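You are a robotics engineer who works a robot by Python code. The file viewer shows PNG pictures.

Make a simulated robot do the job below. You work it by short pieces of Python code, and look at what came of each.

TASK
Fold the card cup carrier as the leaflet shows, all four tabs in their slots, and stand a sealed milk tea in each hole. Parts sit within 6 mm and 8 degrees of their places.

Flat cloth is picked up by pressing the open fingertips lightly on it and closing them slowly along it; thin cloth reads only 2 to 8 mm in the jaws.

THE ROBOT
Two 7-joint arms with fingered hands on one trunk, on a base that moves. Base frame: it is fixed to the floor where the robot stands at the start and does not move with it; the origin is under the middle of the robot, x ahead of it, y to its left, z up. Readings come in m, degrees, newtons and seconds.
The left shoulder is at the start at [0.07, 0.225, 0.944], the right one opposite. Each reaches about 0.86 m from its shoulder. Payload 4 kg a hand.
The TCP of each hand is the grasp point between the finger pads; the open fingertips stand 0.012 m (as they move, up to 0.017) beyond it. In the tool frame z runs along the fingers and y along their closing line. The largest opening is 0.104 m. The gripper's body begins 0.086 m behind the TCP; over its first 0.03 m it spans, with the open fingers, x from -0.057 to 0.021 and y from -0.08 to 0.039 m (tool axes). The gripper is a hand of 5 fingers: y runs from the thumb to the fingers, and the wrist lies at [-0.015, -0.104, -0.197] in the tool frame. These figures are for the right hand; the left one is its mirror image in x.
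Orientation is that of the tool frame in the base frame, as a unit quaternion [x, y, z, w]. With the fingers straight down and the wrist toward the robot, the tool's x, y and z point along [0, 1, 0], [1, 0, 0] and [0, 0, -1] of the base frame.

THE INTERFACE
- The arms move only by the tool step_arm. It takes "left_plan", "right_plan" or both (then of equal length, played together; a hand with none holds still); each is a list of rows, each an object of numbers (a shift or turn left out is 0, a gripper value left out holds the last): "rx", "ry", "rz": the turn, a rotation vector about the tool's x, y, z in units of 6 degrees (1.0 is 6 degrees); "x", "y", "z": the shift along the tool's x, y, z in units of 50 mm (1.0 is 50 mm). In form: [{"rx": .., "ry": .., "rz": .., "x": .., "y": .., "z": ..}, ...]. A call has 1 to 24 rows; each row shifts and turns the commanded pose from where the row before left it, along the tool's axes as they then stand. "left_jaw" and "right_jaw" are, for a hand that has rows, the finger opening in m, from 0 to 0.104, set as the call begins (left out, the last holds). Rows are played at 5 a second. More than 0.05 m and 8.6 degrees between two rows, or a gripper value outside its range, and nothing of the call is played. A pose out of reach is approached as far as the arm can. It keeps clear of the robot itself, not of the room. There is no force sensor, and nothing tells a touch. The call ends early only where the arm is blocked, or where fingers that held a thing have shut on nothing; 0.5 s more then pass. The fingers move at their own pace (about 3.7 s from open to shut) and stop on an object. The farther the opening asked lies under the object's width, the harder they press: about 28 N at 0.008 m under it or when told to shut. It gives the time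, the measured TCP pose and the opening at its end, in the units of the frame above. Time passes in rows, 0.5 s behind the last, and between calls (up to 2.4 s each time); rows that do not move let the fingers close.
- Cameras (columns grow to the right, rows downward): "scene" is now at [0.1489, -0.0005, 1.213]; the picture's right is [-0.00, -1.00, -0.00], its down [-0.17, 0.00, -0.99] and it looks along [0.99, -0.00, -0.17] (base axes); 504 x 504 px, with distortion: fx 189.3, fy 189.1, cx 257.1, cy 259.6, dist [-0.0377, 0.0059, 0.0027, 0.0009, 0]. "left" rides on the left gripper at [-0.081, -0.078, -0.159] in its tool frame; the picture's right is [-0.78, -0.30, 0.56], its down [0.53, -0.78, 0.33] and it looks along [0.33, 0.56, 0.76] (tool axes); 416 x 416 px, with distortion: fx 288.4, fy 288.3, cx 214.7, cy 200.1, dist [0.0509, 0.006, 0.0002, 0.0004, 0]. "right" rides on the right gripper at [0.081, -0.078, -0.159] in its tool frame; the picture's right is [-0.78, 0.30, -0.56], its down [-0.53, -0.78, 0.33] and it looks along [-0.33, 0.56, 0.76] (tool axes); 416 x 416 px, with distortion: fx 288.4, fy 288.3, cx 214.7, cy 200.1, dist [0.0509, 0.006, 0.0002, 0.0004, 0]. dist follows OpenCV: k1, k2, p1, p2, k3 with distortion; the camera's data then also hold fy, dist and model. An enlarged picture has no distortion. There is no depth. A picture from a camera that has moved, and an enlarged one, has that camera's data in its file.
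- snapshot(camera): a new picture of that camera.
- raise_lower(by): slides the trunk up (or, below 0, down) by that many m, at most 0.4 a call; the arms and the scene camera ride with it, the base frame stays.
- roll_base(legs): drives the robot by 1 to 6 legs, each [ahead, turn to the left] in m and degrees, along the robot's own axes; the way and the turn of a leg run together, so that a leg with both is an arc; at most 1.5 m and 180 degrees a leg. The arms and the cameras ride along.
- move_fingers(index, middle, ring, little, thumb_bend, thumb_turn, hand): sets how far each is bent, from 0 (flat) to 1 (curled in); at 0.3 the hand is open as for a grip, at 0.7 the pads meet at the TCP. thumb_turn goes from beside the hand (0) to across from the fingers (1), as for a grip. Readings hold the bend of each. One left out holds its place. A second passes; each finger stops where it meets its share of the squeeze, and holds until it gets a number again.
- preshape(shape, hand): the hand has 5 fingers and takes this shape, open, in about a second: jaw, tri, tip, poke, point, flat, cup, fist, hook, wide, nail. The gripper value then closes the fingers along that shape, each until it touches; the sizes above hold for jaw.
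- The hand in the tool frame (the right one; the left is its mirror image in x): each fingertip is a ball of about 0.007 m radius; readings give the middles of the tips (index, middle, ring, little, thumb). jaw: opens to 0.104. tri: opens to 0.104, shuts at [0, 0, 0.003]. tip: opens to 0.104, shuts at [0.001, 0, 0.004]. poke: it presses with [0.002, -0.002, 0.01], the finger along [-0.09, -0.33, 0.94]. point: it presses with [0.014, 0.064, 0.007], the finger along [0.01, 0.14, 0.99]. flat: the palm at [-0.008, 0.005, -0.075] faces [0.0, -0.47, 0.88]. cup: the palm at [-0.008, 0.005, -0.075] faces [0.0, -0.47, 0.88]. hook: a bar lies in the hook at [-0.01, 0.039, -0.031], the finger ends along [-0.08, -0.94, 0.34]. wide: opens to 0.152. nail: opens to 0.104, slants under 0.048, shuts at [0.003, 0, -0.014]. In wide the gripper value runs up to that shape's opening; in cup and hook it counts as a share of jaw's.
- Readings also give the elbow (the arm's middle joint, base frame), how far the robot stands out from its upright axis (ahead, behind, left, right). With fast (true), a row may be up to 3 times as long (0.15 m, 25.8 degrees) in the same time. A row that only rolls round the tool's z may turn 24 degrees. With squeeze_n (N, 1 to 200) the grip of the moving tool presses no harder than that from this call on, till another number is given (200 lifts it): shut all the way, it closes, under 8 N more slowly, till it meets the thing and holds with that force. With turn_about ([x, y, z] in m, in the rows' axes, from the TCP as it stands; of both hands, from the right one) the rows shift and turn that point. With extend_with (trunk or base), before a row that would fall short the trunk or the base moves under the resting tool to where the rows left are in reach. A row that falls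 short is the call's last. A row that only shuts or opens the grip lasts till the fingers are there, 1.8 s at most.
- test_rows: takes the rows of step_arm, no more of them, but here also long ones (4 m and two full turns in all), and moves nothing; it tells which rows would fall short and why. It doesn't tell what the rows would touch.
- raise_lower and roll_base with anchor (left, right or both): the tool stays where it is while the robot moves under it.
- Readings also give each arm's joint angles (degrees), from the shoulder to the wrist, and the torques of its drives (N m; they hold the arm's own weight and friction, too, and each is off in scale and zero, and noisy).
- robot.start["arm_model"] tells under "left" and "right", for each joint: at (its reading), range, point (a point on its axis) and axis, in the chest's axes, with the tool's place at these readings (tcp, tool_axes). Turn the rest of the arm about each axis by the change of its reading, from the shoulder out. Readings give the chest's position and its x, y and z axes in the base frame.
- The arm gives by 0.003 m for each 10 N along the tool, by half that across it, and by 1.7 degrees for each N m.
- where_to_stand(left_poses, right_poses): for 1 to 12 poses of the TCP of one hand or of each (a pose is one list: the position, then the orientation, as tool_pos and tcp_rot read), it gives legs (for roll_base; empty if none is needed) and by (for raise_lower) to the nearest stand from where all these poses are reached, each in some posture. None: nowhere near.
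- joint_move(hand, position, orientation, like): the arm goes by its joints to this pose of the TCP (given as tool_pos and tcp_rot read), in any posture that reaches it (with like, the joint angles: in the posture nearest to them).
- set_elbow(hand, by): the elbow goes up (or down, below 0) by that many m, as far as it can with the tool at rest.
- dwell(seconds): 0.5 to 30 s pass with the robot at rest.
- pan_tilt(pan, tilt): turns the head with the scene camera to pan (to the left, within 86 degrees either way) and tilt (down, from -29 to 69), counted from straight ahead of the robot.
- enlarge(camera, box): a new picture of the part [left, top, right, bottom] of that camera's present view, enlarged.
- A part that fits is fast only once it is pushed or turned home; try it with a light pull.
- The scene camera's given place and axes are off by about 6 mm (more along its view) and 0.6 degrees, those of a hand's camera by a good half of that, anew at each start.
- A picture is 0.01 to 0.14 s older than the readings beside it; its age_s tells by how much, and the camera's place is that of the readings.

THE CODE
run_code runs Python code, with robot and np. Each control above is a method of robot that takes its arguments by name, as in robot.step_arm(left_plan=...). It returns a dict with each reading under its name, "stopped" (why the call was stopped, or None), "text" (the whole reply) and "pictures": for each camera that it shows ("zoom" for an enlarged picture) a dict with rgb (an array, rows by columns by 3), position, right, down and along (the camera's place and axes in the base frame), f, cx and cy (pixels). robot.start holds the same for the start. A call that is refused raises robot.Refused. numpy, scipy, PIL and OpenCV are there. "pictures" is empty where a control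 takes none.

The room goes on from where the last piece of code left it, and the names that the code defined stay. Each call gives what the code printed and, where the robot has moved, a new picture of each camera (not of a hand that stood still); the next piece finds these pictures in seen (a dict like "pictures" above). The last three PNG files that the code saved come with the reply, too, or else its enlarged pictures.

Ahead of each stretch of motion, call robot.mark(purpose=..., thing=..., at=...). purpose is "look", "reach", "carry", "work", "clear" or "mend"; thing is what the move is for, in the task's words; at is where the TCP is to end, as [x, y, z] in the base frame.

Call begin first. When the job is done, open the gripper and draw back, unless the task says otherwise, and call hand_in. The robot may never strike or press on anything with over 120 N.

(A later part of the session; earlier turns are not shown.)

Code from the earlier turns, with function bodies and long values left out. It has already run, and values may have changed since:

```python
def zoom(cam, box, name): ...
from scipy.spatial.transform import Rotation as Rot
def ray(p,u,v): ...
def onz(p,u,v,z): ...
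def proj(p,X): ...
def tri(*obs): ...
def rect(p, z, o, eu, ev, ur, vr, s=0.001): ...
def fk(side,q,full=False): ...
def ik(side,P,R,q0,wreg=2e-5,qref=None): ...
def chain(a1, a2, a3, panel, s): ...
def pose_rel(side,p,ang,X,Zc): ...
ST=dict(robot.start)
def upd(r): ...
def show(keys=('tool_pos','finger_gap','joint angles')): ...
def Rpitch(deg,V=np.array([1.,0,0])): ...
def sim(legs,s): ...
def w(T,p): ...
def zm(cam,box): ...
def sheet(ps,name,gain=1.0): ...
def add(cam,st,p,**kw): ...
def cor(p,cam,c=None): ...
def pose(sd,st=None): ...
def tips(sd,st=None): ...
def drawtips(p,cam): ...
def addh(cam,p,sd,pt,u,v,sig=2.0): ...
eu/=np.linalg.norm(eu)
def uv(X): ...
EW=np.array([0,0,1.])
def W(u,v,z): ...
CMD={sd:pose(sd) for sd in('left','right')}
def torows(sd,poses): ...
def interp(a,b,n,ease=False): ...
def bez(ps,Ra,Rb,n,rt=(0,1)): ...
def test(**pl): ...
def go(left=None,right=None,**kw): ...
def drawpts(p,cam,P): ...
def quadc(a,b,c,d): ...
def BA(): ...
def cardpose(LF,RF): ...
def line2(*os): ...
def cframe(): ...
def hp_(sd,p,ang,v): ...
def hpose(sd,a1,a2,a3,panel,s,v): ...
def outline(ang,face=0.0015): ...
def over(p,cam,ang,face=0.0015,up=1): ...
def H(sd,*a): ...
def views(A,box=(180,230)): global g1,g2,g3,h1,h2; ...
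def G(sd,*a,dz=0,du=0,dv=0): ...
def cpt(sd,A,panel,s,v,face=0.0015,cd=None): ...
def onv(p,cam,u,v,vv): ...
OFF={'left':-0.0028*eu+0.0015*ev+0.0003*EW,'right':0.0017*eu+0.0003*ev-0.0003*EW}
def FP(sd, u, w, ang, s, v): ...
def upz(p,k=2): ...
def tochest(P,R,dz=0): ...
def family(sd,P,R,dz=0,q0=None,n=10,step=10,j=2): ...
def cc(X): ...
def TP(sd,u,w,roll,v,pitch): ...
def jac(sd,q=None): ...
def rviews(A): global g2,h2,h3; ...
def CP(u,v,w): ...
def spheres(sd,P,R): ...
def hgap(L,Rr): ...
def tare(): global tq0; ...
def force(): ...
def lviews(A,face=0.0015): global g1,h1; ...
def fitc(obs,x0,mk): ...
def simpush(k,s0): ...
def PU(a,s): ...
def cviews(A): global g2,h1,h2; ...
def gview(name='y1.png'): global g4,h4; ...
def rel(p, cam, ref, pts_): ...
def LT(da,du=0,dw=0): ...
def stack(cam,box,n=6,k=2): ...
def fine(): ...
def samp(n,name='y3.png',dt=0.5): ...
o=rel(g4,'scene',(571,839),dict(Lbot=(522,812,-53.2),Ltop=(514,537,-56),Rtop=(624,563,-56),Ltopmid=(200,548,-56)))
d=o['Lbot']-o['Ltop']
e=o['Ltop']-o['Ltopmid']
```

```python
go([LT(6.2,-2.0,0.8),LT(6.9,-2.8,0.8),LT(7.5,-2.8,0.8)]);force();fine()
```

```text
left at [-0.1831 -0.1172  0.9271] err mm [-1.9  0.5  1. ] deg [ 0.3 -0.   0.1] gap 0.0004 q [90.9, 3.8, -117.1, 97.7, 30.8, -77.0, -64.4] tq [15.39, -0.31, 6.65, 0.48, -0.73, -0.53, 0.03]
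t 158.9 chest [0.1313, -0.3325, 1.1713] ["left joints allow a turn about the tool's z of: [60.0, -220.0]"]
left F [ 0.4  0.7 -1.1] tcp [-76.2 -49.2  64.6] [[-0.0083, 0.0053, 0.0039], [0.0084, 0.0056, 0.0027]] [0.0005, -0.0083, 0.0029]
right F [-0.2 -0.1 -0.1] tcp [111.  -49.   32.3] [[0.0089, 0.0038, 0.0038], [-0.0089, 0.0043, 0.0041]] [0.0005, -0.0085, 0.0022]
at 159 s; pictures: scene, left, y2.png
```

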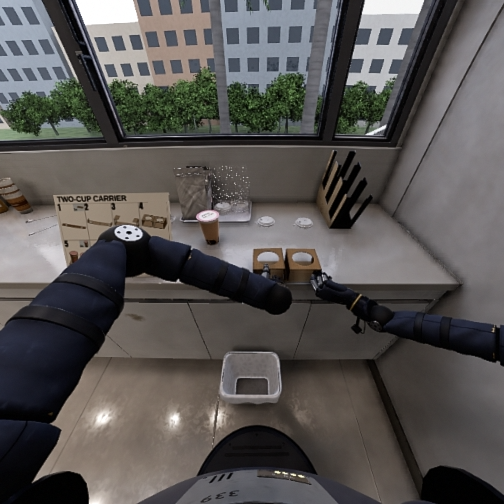

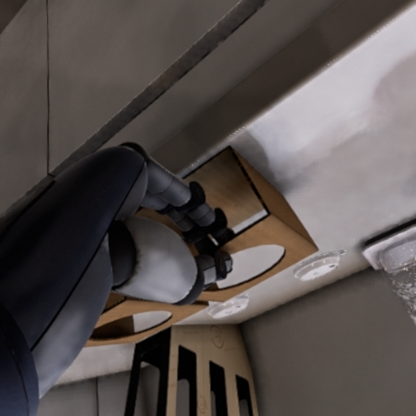

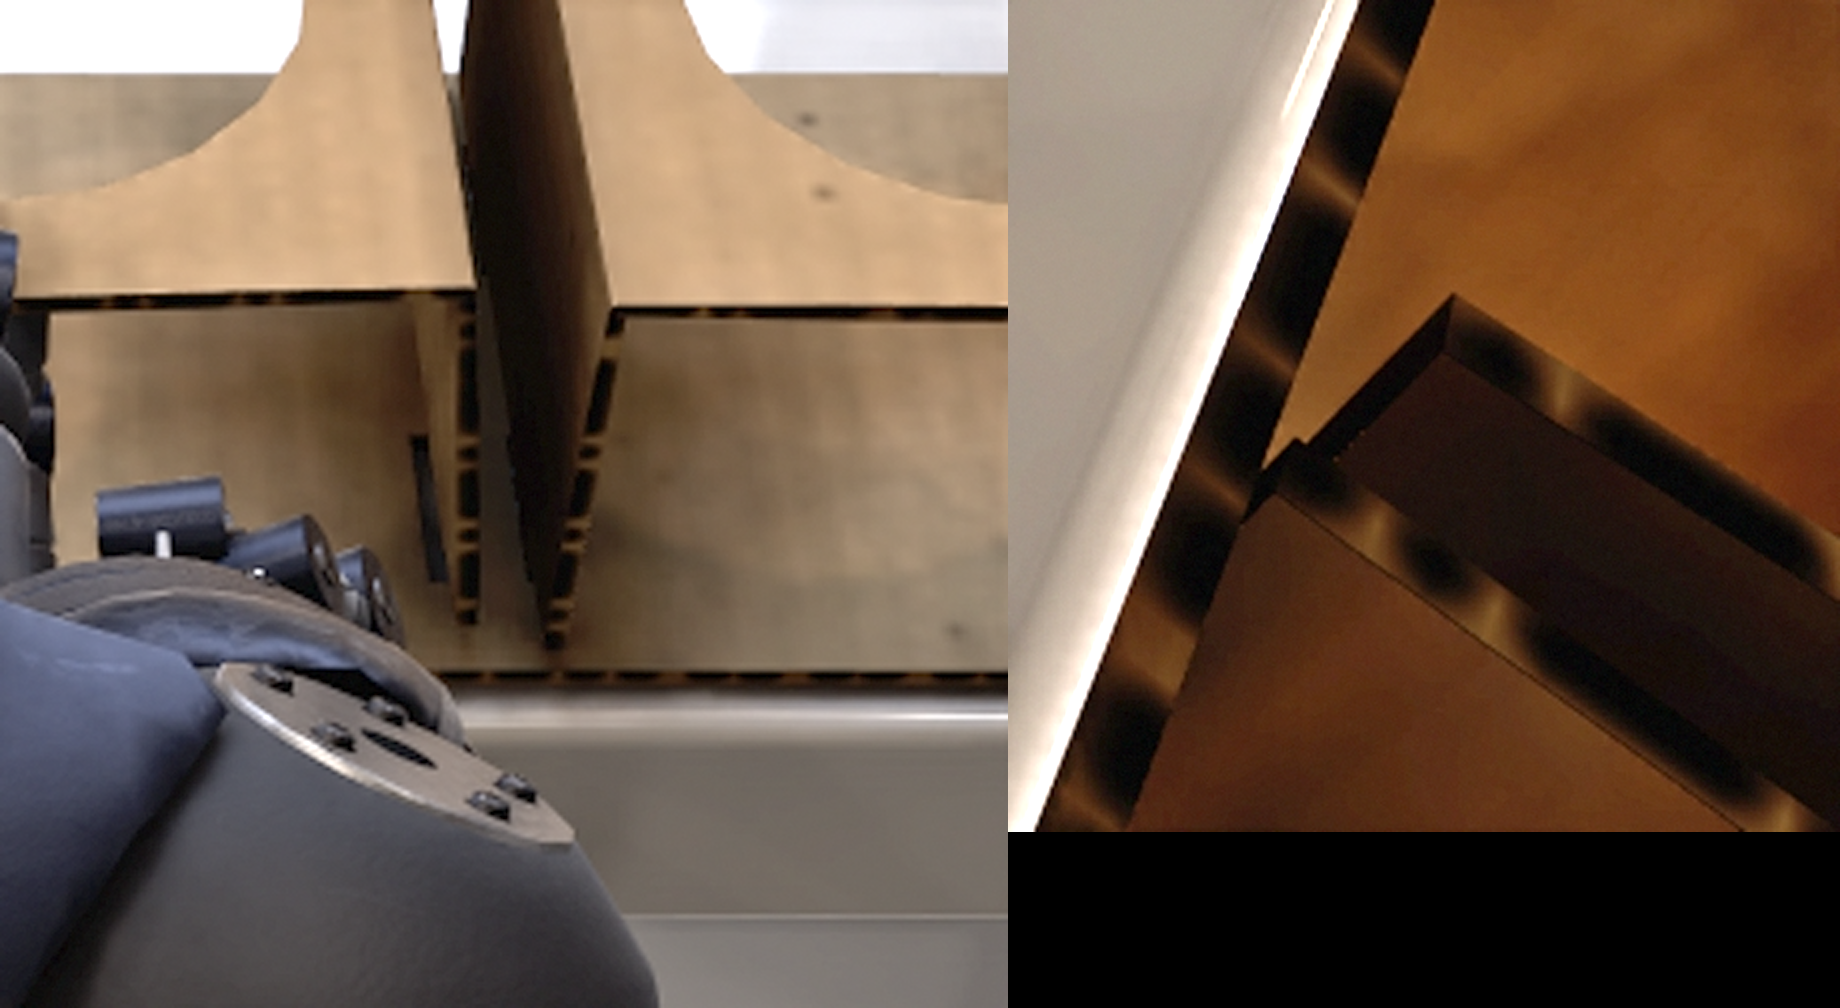

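```python
go([LT(8.2,-2.9,0.8),LT(8.9,-2.9,0.8)]);force();fine()
```

```text
left at [-0.1835 -0.1153  0.9252] err mm [-2.2  2.4  0.2] deg [ 0.1  0.  -0.2] gap 0.0004 q [91.0, 3.4, -117.4, 97.4, 31.2, -77.4, -65.1] tq [13.88, -0.67, 6.98, 0.08, -0.71, -0.36, -0.05]
t 159.4 chest [0.1311, -0.3324, 1.1713] ["left joints allow a turn about the tool's z of: [60.0, -220.0]"]
left F [-0.6 -0.5  0.3] tcp [-76.5 -47.3  62.7] [[-0.0083, 0.0053, 0.0039], [0.0084, 0.0056, 0.0027]] [0.0005, -0.0083, 0.0029]
right F [ 0.  -0.   0.1] tcp [111.1 -49.1  32.4] [[0.0089, 0.0038, 0.0038], [-0.0089, 0.0043, 0.0041]] [0.0005, -0.0085, 0.0022]
at 159 s; pictures: scene, left, y2.png
```

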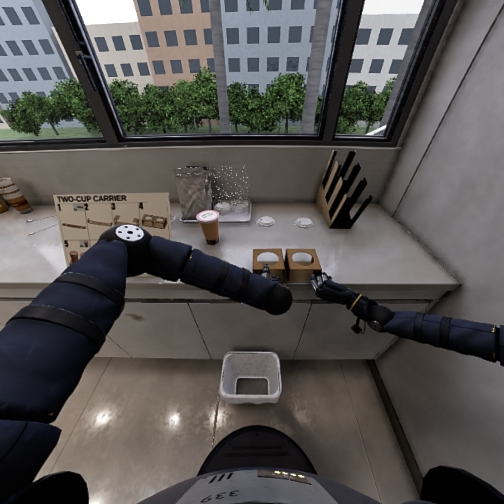

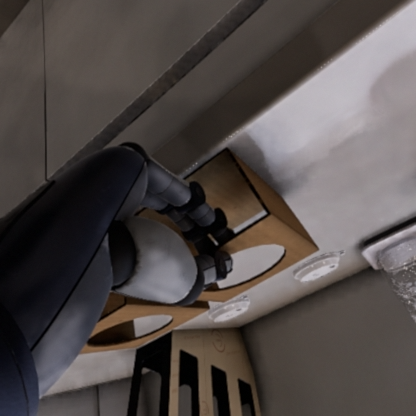

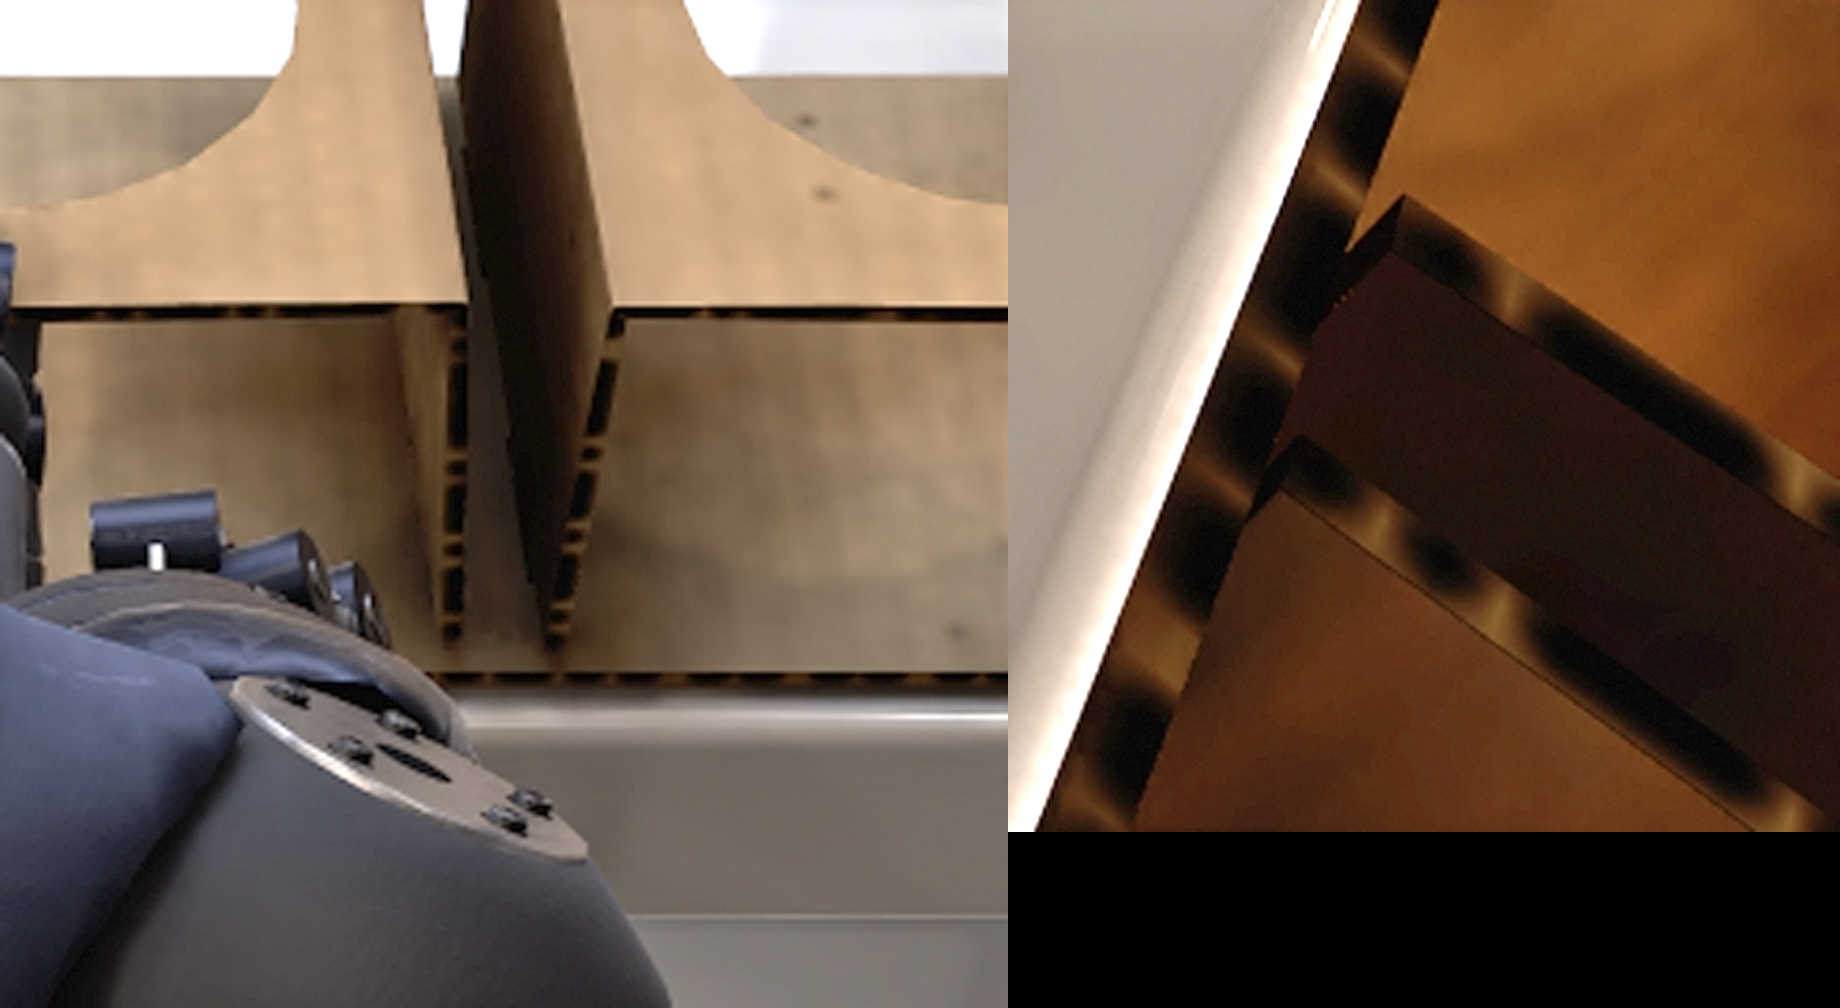

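```python
go([LT(9.0,du,0.8) for du in(-1.9,-0.7,0.6,1.9,3.2)]);force();gview();fine()
```

```text
left at [-0.1791 -0.1168  0.9255] err mm [-3.9  0.9  0.6] deg [ 0.2 -0.5  0.2] gap 0.0003 q [90.8, 2.3, -117.2, 96.2, 31.9, -77.8, -65.6] tq [14.1, -2.95, 8.13, 1.5, -1.17, 0.67, -0.16]
t 160.9 chest [0.1311, -0.3324, 1.1713] ["left joints allow a turn about the tool's z of: [60.0, -220.0]"]
left F [-5.3  0.3  0.1] tcp [-72.1 -48.8  63. ] [[-0.0083, 0.0053, 0.0039], [0.0084, 0.0056, 0.0027]] [-0.0018, -0.0079, 0.0032]
right F [ 4.6  0.5 -0.8] tcp [113.2 -48.9  31.3] [[0.009, 0.0035, 0.0031], [-0.0089, 0.0043, 0.0041]] [0.0005, -0.0085, 0.0022]
at 161 s; pictures: scene, left, y1.png, y2.png
```

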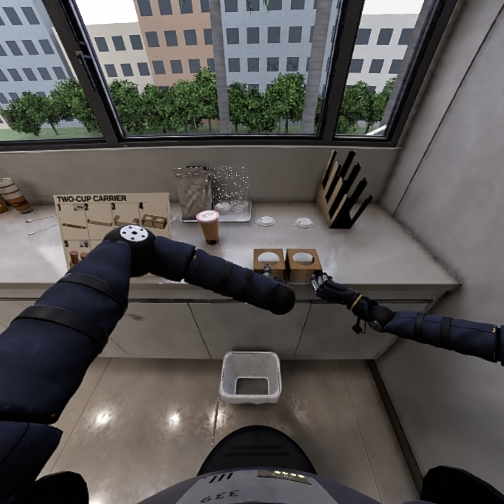

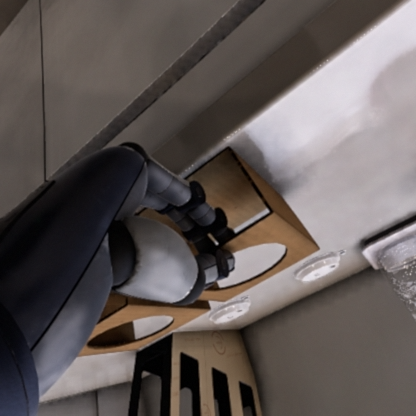

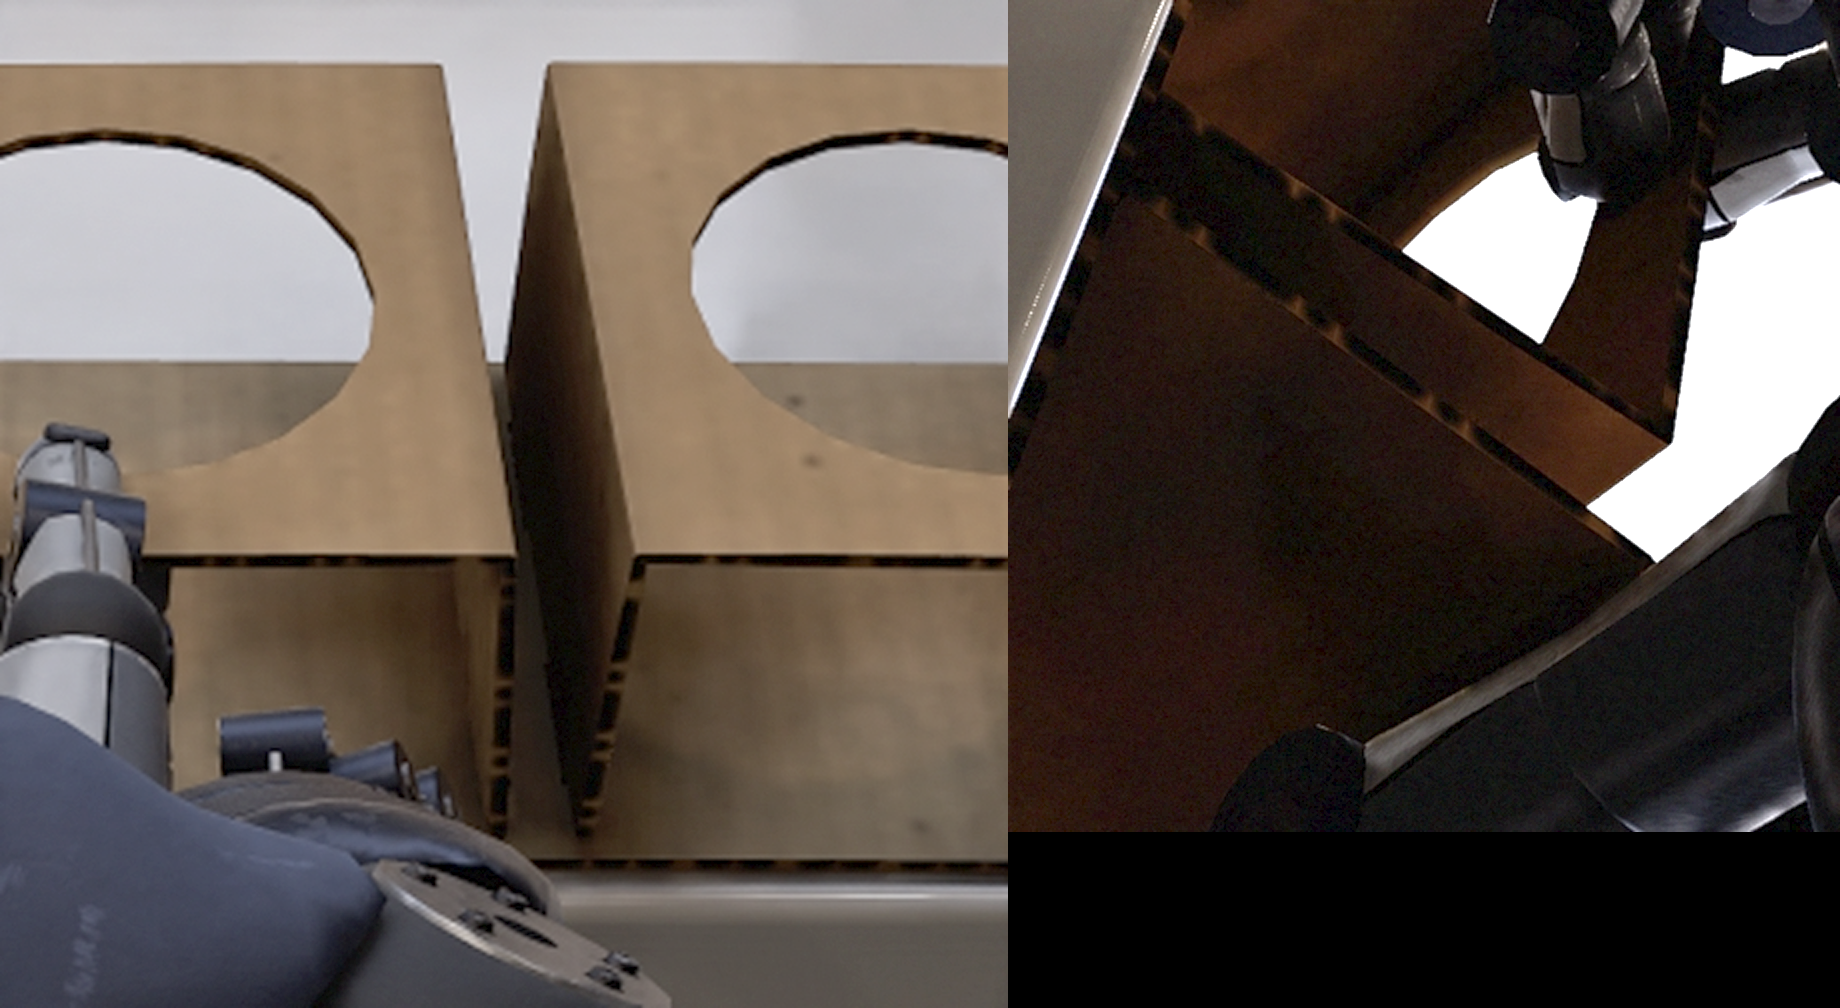

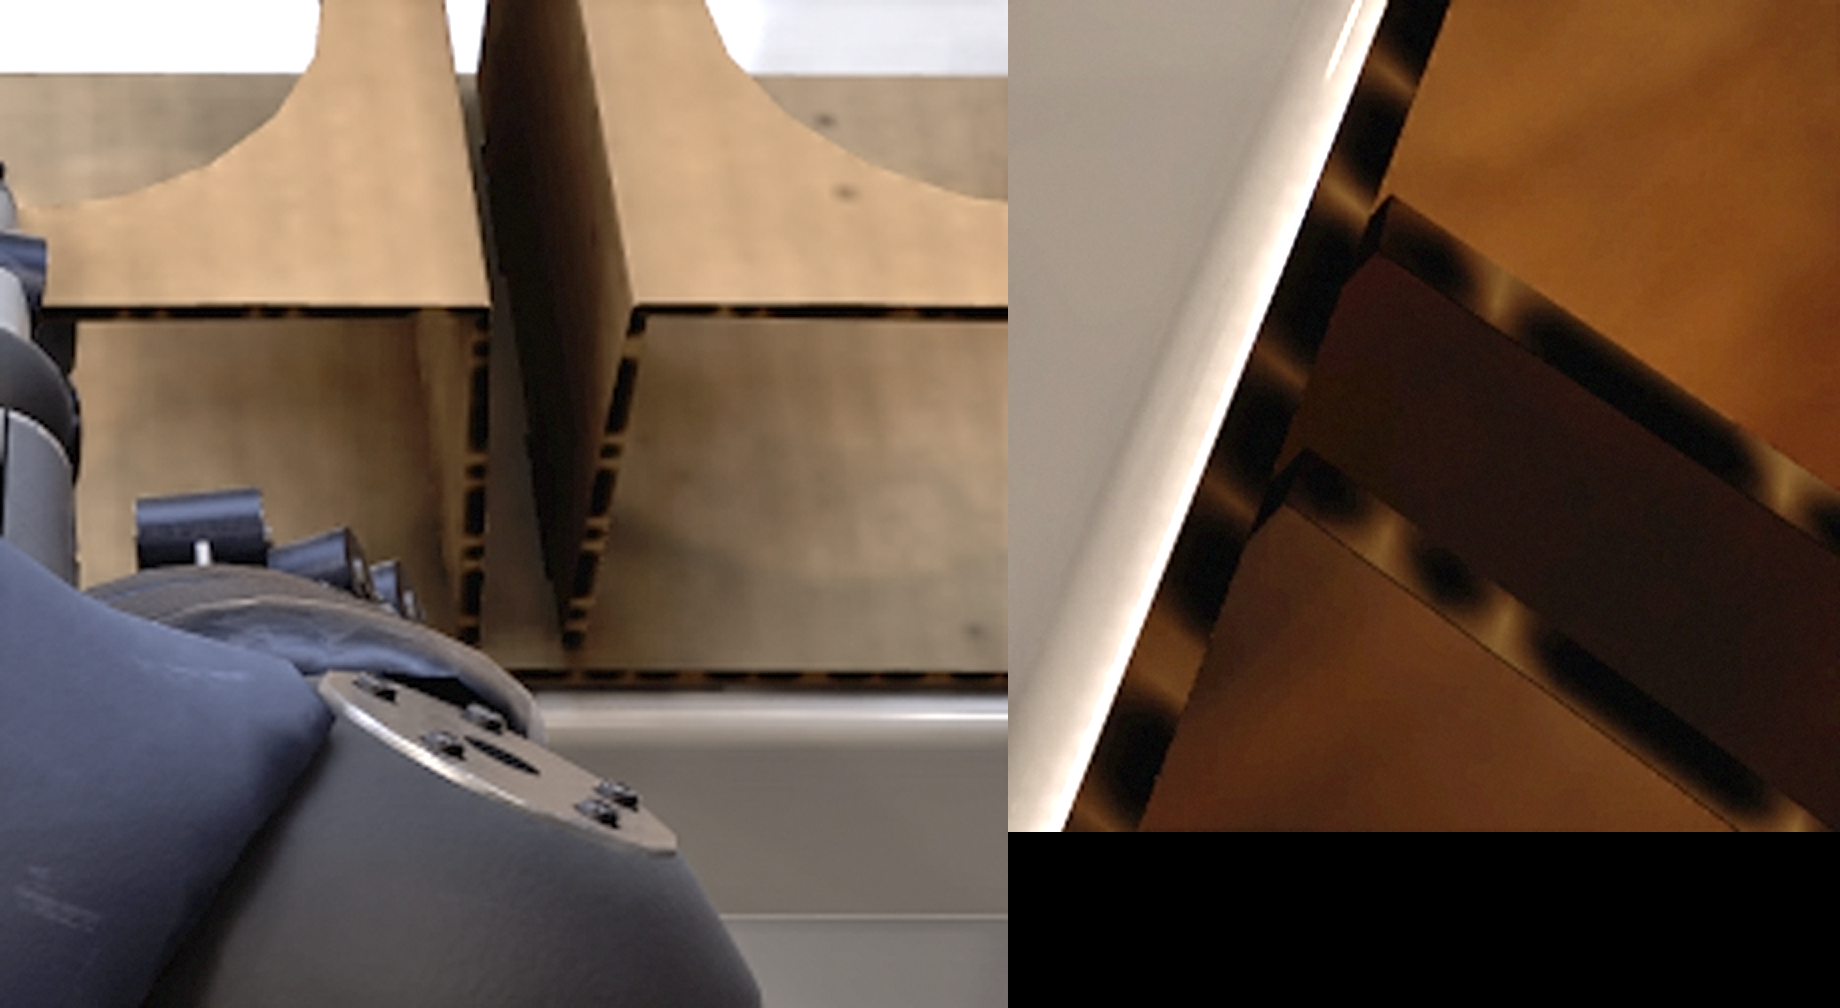

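```python
O,U,V=cframe();RDc=Rpitch(90,V);OFF['right']=0.0005*eu
P0,R0=CMD['right'];P1=P0-0.028*V;PT=CP(19,-31,76.5)
seg=bez([P1,CP(125,-110,70),CP(110,-60,160),CP(19,-31,135),PT+0.010*EW],R0,RDc,17,(0.05,0.95))
pr=[(P0,R0)]*3+[(P0-0.008*V,R0),(P0-0.019*V,R0),(P1,R0)]+seg
plf=[LT(9.0,0,0.8)]+[LT(9.0,-2.6,0.8)]*(len(pr)-1)
print([hgap(a,b)[0] for a,b in zip(plf,pr)],hgap(plf[-1],(PT,RDc)))
print([cc(P+R@np.array([0.008,0.02,0.004])) for P,R in pr[5:15]])
r=test(left=plf,right=pr)
```

```text
[83, 86, 86, 84, 82, 81, 82, 82, 83, 81, 80, 81, 83, 47, 14, -10, -15, -2, 20, 43, 65, 70, 67] (62, (5, 7))
[array([ 90. , -73.1,  26.3]), array([ 91.7, -77.1,  31.7]), array([ 93. , -79.8,  40.6]), array([ 93.8, -81. ,  51.6]), array([ 93.4, -80.2,  64.2]), array([ 91.5, -77.2,  77.5]), array([ 87.7, -72.2,  90.6]), array([ 81.9, -65.5, 102.6]), array([ 74.1, -57.6, 112.7]), array([ 64.6, -49. , 120.1])]
every row is in reach
left fingertips at the last pose, as now bent (base frame): [[0.734, -0.308, 0.919], [0.734, -0.324, 0.919], [0.666, -0.347, 0.927], [0.662, -0.359, 0.929], [0.733, -0.316, 0.933]]
right fingertips at the last pose, as now bent (base frame): [[0.758, -0.403, 0.945], [0.759, -0.421, 0.945], [0.753, -0.437, 1.014], [0.752, -0.449, 1.018], [0.747, -0.413, 0.946]]
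at 161 s; pictures: scene
```

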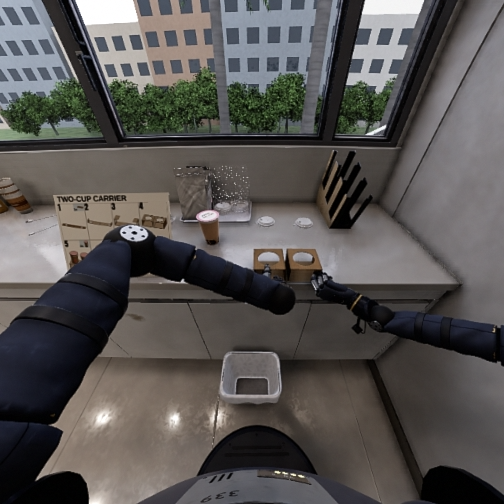

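```python
seg=bez([P1,CP(130,-115,60),CP(150,-70,130),CP(105,-10,135),CP(40,-25,125)],R0,RDc,16,(0.0,1))
pr=[(P0,R0)]*2+[(P0-0.008*V,R0),(P0-0.019*V,R0)]+seg+[(CP(28,-28,116),RDc),(CP(21,-30,104),RDc),(CP(19,-31,93),RDc),(PT+0.008*EW,RDc)]
plf=[LT(9.0,-2.6,0.8)]*len(pr)
gaps=[hgap(a,b)[0] for a,b in zip(plf,pr)];print(gaps,np.degrees(Rot.from_matrix(R0.T@RDc).magnitude()))
r=test(left=plf,right=pr)
if min(gaps)>=15 and 'every row' in r['text']:
    robot.mark(purpose='mend',thing='hold the right box of the card cup carrier down',at=PT.tolist())
    go([LT(9.0,0,0.8),LT(9.0,-2.6,0.8)])
    go(right=pr,right_jaw=0.014);print(ST['right_fingertips']);tare()
    g2=zm('scene',[250,238,314,302]);sheet([upz(drawtips(g2,'scene'))],'y1.png',1.5)
```

```text
[86, 86, 84, 82, 82, 85, 88, 91, 96, 102, 92, 63, 38, 23, 21, 31, 49, 71, 93, 105, 91, 78, 70, 66] 122.90015426271401
every row is in reach
left fingertips at the last pose, as now bent (base frame): [[0.734, -0.308, 0.919], [0.734, -0.324, 0.919], [0.666, -0.347, 0.927], [0.662, -0.359, 0.929], [0.733, -0.316, 0.933]]
right fingertips at the last pose, as now bent (base frame): [[0.758, -0.403, 0.943], [0.759, -0.421, 0.943], [0.753, -0.437, 1.012], [0.752, -0.449, 1.016], [0.746, -0.413, 0.944]]
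left at [-0.1817 -0.1185  0.9245] err mm [-0.7 -0.8 -0.4] deg [ 0.2 -0.2  0.2] gap 0.0003 q [91.0, 3.1, -117.3, 97.2, 31.5, -77.6, -65.5] tq [15.1, 0.18, 6.81, 0.99, -0.77, -0.34, 0.05]
t 161.6 chest [0.1311, -0.3324, 1.1713] ["left joints allow a turn about the tool's z of: [60.0, -220.0]"]
right at [-0.0854 -0.0989  0.9478] err mm [ 2.6 -0.4  0.8] deg [ 0.4  0.3 -0.1] gap 0.0151 q [80.8, 37.1, -82.6, 98.2, 50.6, -75.4, 64.4] tq [16.75, 0.64, 7.35, 0.91, -0.64, 0.39, -0.01]
t 167.6 chest [0.1312, -0.3325, 1.1744] ["right joints allow a turn about the tool's z of: [130.0, -140.0]"]
[[0.0089, 0.0131, 0.0035], [-0.0088, 0.0142, 0.004], [-0.0255, -0.0078, -0.056], [-0.0367, -0.008, -0.0619], [-0.0004, -0.0154, 0.0029]]
at 168 s; pictures: scene, right, left, y1.png
```

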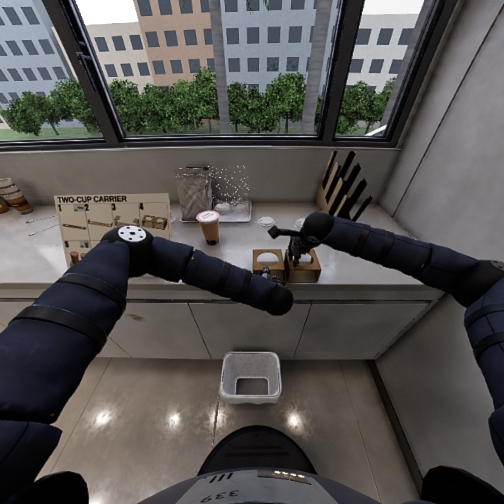

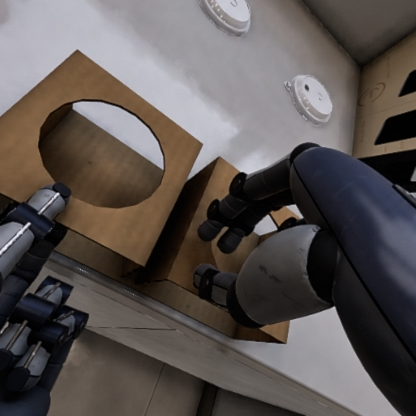

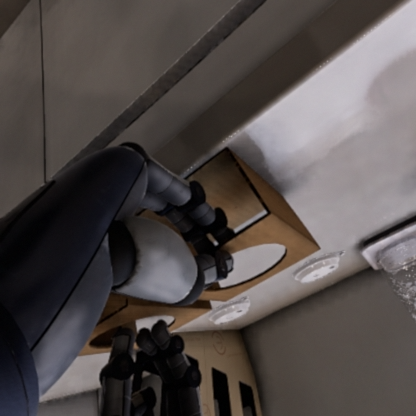

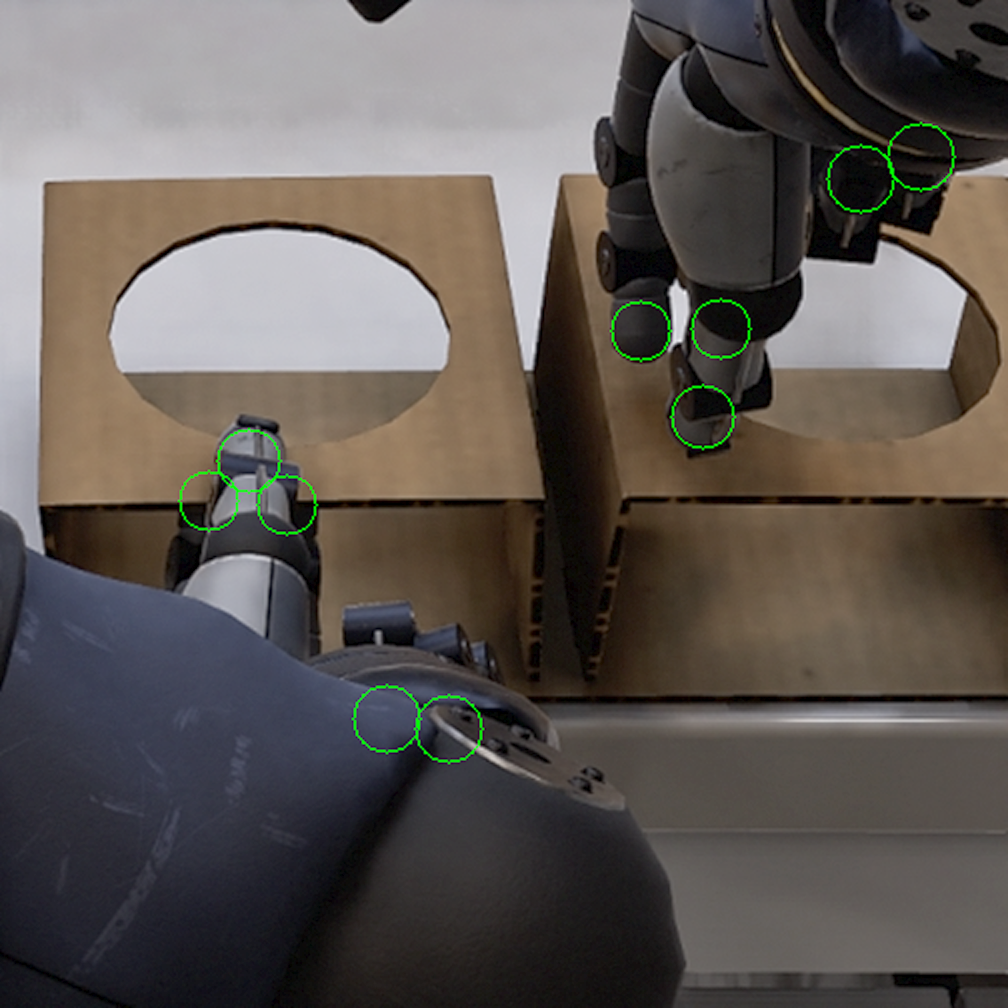

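```python
RT=lambda w,u=17,v=-32:(CP(u,v,w),RDc)
go(right=[RT(w) for w in(80,76,73,70.5,69.5)]);force()
a=stack('scene',[276,266,296,286],4)
robot.mark(purpose='mend',thing='pull the left tabs out to square the box',at=LT(1,-2.6,1.5)[0].tolist())
go([LT(da,-2.6,dw) for da,dw in((7.5,1),(6,1.2),(4.3,1.4),(2.6,1.5),(1,1.5))],left_jaw=0,squeeze_n=14);force()
b=stack('scene',[276,266,296,286],4)
sheet([dict(rgb=np.clip(255*(np.clip(x['rgb'],0,255)/160)**(1/1.5),0,255)) for x in(a,b)],'y2.png')
```

```text
right at [-0.0886 -0.1014  0.9378] err mm [ 1.4 -1.9  5.8] deg [ 0.2  0.4 -0.1] gap 0.0128 q [79.7, 36.8, -82.7, 98.1, 49.4, -74.6, 65.1] tq [10.75, 0.34, 2.95, -0.12, -0.01, -0.19, -0.09]
t 169.1 chest [0.1286, -0.3331, 1.1747] ["right joints allow a turn about the tool's z of: [130.0, -140.0]"]
left F [ 0.2  1.2 -1.5] tcp [-75.2 -50.9  62.1] [[-0.009, 0.006, 0.0046], [0.0091, 0.0052, 0.0038]] [0.0002, -0.008, 0.0028]
right F [ 0.2 -1.7 11.7] tcp [ 18.4 -33.9  75.3] [[0.0089, 0.0131, 0.0035], [-0.0088, 0.0142, 0.004]] [-0.0004, -0.0154, 0.0029]
left at [-0.1823 -0.1183  0.9303] err mm [-0.9 -0.6 -1.4] deg [-0.1 -0.2  0.1] gap 0.0008 q [89.9, 6.6, -115.3, 99.7, 27.9, -74.4, -60.5] tq [19.2, 0.52, 10.52, 0.15, -2.38, -1.22, 0.03]
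t 170.4 chest [0.1289, -0.3333, 1.1746] ["left joints allow a turn about the tool's z of: [70.0, -210.0]"]
left F [ 0.4  0.7 -9.1] tcp [-75.4 -50.3  67.8] [[-0.009, 0.006, 0.0046], [0.0088, 0.0082, 0.0041]] [0.0013, -0.0062, 0.0023]
right F [ 1.6 -1.  13.7] tcp [ 18.4 -32.6  77.1] [[0.0093, 0.0144, 0.0043], [-0.0088, 0.0142, 0.004]] [-0.0004, -0.0154, 0.0029]
at 170 s; pictures: scene, right, left
```

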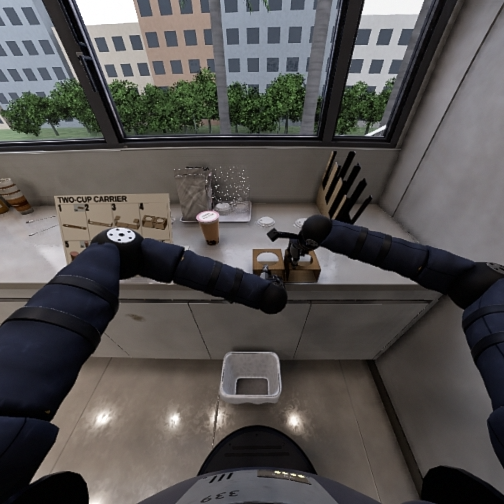

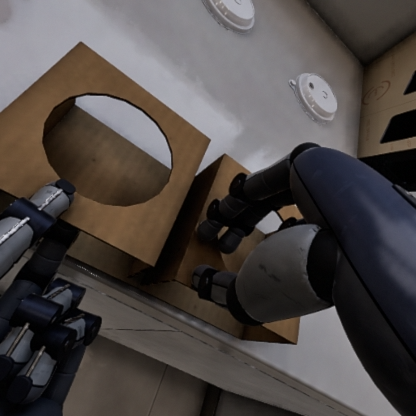

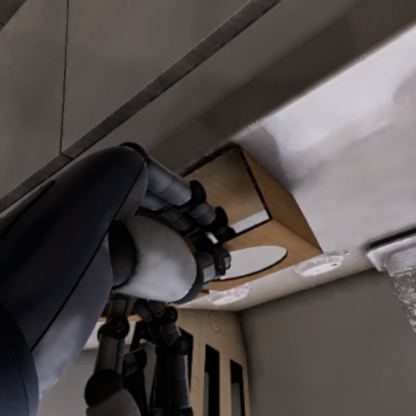

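```python
import inspect
gview('a1.png')
from PIL import Image
for c in ('scene','left','right'):
    p=robot.snapshot(camera=c)['pictures'][c]
    globals()['p_'+c]=p
sheet([p_scene,p_left,p_right],'a2.png')
z=zm('scene',[200,210,340,350]);Image.fromarray(z['rgb'].astype(np.uint8)).save('a3.png')
force();print(ST)
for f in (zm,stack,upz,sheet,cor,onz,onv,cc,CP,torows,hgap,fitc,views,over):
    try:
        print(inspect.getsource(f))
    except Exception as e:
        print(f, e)
```

```text
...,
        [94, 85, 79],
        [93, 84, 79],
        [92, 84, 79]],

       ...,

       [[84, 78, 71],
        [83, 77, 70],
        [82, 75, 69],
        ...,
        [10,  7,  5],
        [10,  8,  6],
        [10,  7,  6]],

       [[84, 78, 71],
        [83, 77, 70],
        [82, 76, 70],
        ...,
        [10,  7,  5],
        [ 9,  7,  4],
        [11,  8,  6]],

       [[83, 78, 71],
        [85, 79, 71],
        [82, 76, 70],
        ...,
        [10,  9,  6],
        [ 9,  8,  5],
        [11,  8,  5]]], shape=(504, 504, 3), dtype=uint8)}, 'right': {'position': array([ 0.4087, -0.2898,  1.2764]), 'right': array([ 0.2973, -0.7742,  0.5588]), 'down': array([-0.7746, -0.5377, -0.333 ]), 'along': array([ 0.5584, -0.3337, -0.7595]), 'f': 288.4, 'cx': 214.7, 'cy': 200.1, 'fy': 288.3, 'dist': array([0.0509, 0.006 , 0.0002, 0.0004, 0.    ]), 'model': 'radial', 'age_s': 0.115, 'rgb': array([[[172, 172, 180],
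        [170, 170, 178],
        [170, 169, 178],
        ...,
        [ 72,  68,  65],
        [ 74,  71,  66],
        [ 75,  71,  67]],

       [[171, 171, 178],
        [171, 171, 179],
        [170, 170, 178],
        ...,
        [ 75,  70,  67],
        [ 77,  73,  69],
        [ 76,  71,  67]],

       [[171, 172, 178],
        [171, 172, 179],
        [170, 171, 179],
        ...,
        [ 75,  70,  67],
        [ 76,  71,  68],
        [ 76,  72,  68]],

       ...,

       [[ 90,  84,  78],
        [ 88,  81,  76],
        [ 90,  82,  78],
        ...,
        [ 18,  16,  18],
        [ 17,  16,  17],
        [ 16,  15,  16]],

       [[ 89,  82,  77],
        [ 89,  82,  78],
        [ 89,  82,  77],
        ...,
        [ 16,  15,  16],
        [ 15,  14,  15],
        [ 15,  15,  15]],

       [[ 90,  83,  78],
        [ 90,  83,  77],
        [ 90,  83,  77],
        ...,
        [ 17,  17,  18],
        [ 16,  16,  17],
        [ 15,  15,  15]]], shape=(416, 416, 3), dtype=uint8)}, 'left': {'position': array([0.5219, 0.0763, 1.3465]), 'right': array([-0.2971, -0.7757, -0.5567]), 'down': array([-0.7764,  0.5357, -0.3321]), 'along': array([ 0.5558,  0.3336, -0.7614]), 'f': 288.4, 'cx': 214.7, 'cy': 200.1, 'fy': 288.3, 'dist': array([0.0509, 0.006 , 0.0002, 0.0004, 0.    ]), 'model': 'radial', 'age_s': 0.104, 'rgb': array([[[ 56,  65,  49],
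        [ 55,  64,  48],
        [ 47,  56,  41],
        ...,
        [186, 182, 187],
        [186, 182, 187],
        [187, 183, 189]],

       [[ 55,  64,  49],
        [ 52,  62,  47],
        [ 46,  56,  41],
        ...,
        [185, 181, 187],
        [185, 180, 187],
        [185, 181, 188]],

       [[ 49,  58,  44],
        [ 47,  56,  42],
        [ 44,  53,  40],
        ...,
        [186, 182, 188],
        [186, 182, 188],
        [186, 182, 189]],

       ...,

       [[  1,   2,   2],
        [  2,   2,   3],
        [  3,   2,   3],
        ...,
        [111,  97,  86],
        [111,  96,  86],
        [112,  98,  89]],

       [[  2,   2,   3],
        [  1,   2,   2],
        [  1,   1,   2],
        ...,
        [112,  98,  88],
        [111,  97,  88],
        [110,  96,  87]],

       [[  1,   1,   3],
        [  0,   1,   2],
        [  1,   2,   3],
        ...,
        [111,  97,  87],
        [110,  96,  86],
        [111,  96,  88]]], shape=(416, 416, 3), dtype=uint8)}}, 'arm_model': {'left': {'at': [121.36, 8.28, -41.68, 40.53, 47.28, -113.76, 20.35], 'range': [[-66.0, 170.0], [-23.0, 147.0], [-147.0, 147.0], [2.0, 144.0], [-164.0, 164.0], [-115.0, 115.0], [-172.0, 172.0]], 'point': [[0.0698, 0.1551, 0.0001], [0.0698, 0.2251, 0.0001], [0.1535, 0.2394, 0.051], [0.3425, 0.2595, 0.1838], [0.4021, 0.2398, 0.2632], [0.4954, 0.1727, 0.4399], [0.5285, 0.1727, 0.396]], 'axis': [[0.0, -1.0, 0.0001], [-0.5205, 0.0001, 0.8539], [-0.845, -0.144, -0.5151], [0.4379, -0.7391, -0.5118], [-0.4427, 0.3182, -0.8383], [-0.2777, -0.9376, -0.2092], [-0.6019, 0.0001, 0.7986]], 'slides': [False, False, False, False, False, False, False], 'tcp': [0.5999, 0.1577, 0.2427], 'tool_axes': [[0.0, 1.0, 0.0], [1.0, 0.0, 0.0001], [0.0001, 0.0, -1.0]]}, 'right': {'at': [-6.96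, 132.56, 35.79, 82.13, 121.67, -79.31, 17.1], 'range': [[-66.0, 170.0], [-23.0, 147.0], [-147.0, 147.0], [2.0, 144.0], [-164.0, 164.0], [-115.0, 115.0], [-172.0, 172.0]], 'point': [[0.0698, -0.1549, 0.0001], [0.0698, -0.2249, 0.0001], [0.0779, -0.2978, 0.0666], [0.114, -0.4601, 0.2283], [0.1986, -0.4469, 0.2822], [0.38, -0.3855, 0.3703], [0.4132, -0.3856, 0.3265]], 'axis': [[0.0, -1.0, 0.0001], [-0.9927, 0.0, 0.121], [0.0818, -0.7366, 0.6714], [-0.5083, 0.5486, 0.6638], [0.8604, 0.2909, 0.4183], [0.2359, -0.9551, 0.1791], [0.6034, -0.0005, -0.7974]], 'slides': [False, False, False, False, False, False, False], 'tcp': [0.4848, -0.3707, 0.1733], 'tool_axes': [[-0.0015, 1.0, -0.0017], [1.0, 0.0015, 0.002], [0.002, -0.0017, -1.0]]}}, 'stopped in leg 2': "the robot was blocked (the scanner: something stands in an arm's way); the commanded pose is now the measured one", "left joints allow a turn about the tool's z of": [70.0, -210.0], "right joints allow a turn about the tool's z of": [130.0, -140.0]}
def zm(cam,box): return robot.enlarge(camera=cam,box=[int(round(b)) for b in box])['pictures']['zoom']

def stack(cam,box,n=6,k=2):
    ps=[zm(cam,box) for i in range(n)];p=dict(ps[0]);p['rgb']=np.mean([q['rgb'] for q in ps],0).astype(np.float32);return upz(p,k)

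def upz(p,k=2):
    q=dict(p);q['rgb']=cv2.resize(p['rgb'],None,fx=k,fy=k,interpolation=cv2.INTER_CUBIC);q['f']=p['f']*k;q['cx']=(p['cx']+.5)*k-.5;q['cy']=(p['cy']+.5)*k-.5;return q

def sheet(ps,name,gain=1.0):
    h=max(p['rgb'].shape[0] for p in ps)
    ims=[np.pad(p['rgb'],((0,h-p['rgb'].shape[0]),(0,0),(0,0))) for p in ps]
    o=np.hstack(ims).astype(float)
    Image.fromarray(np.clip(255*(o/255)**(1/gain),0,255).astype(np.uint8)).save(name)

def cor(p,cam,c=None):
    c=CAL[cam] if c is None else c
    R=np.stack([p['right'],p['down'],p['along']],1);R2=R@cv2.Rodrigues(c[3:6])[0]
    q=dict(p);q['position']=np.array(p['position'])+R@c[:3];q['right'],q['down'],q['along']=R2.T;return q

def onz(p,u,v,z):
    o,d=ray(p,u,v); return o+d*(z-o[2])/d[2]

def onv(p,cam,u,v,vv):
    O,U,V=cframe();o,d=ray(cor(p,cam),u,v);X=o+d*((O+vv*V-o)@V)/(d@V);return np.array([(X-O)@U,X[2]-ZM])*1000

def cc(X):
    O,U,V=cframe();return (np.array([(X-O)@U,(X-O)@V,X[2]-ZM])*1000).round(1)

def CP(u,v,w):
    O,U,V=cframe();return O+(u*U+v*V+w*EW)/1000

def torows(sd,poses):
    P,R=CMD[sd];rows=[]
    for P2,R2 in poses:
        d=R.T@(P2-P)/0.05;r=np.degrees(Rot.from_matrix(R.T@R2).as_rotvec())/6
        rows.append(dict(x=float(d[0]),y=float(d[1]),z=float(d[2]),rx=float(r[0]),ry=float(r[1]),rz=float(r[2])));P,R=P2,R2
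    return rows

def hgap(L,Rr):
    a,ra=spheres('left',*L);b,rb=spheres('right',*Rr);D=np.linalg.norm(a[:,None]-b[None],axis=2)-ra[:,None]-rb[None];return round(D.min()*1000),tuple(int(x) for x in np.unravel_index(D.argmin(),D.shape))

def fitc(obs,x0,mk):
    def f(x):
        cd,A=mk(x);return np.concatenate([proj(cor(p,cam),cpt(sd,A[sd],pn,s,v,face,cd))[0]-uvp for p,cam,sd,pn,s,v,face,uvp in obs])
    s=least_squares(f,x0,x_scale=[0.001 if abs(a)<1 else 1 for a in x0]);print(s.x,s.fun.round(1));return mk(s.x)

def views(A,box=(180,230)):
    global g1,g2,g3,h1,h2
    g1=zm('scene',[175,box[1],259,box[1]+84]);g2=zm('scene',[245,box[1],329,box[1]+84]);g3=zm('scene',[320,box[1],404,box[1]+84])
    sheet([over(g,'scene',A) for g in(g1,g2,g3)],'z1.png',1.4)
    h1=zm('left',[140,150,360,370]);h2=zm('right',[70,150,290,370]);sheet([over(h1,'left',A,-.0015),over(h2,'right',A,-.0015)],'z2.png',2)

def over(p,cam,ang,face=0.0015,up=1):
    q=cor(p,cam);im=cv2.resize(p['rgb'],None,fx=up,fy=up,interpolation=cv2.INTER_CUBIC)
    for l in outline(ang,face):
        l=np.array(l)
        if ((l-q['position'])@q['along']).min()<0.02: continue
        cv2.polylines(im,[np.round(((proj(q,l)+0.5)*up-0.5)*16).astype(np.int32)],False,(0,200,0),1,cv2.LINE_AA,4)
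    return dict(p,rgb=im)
at 170 s; pictures: a1.png, a2.png, a3.png
```

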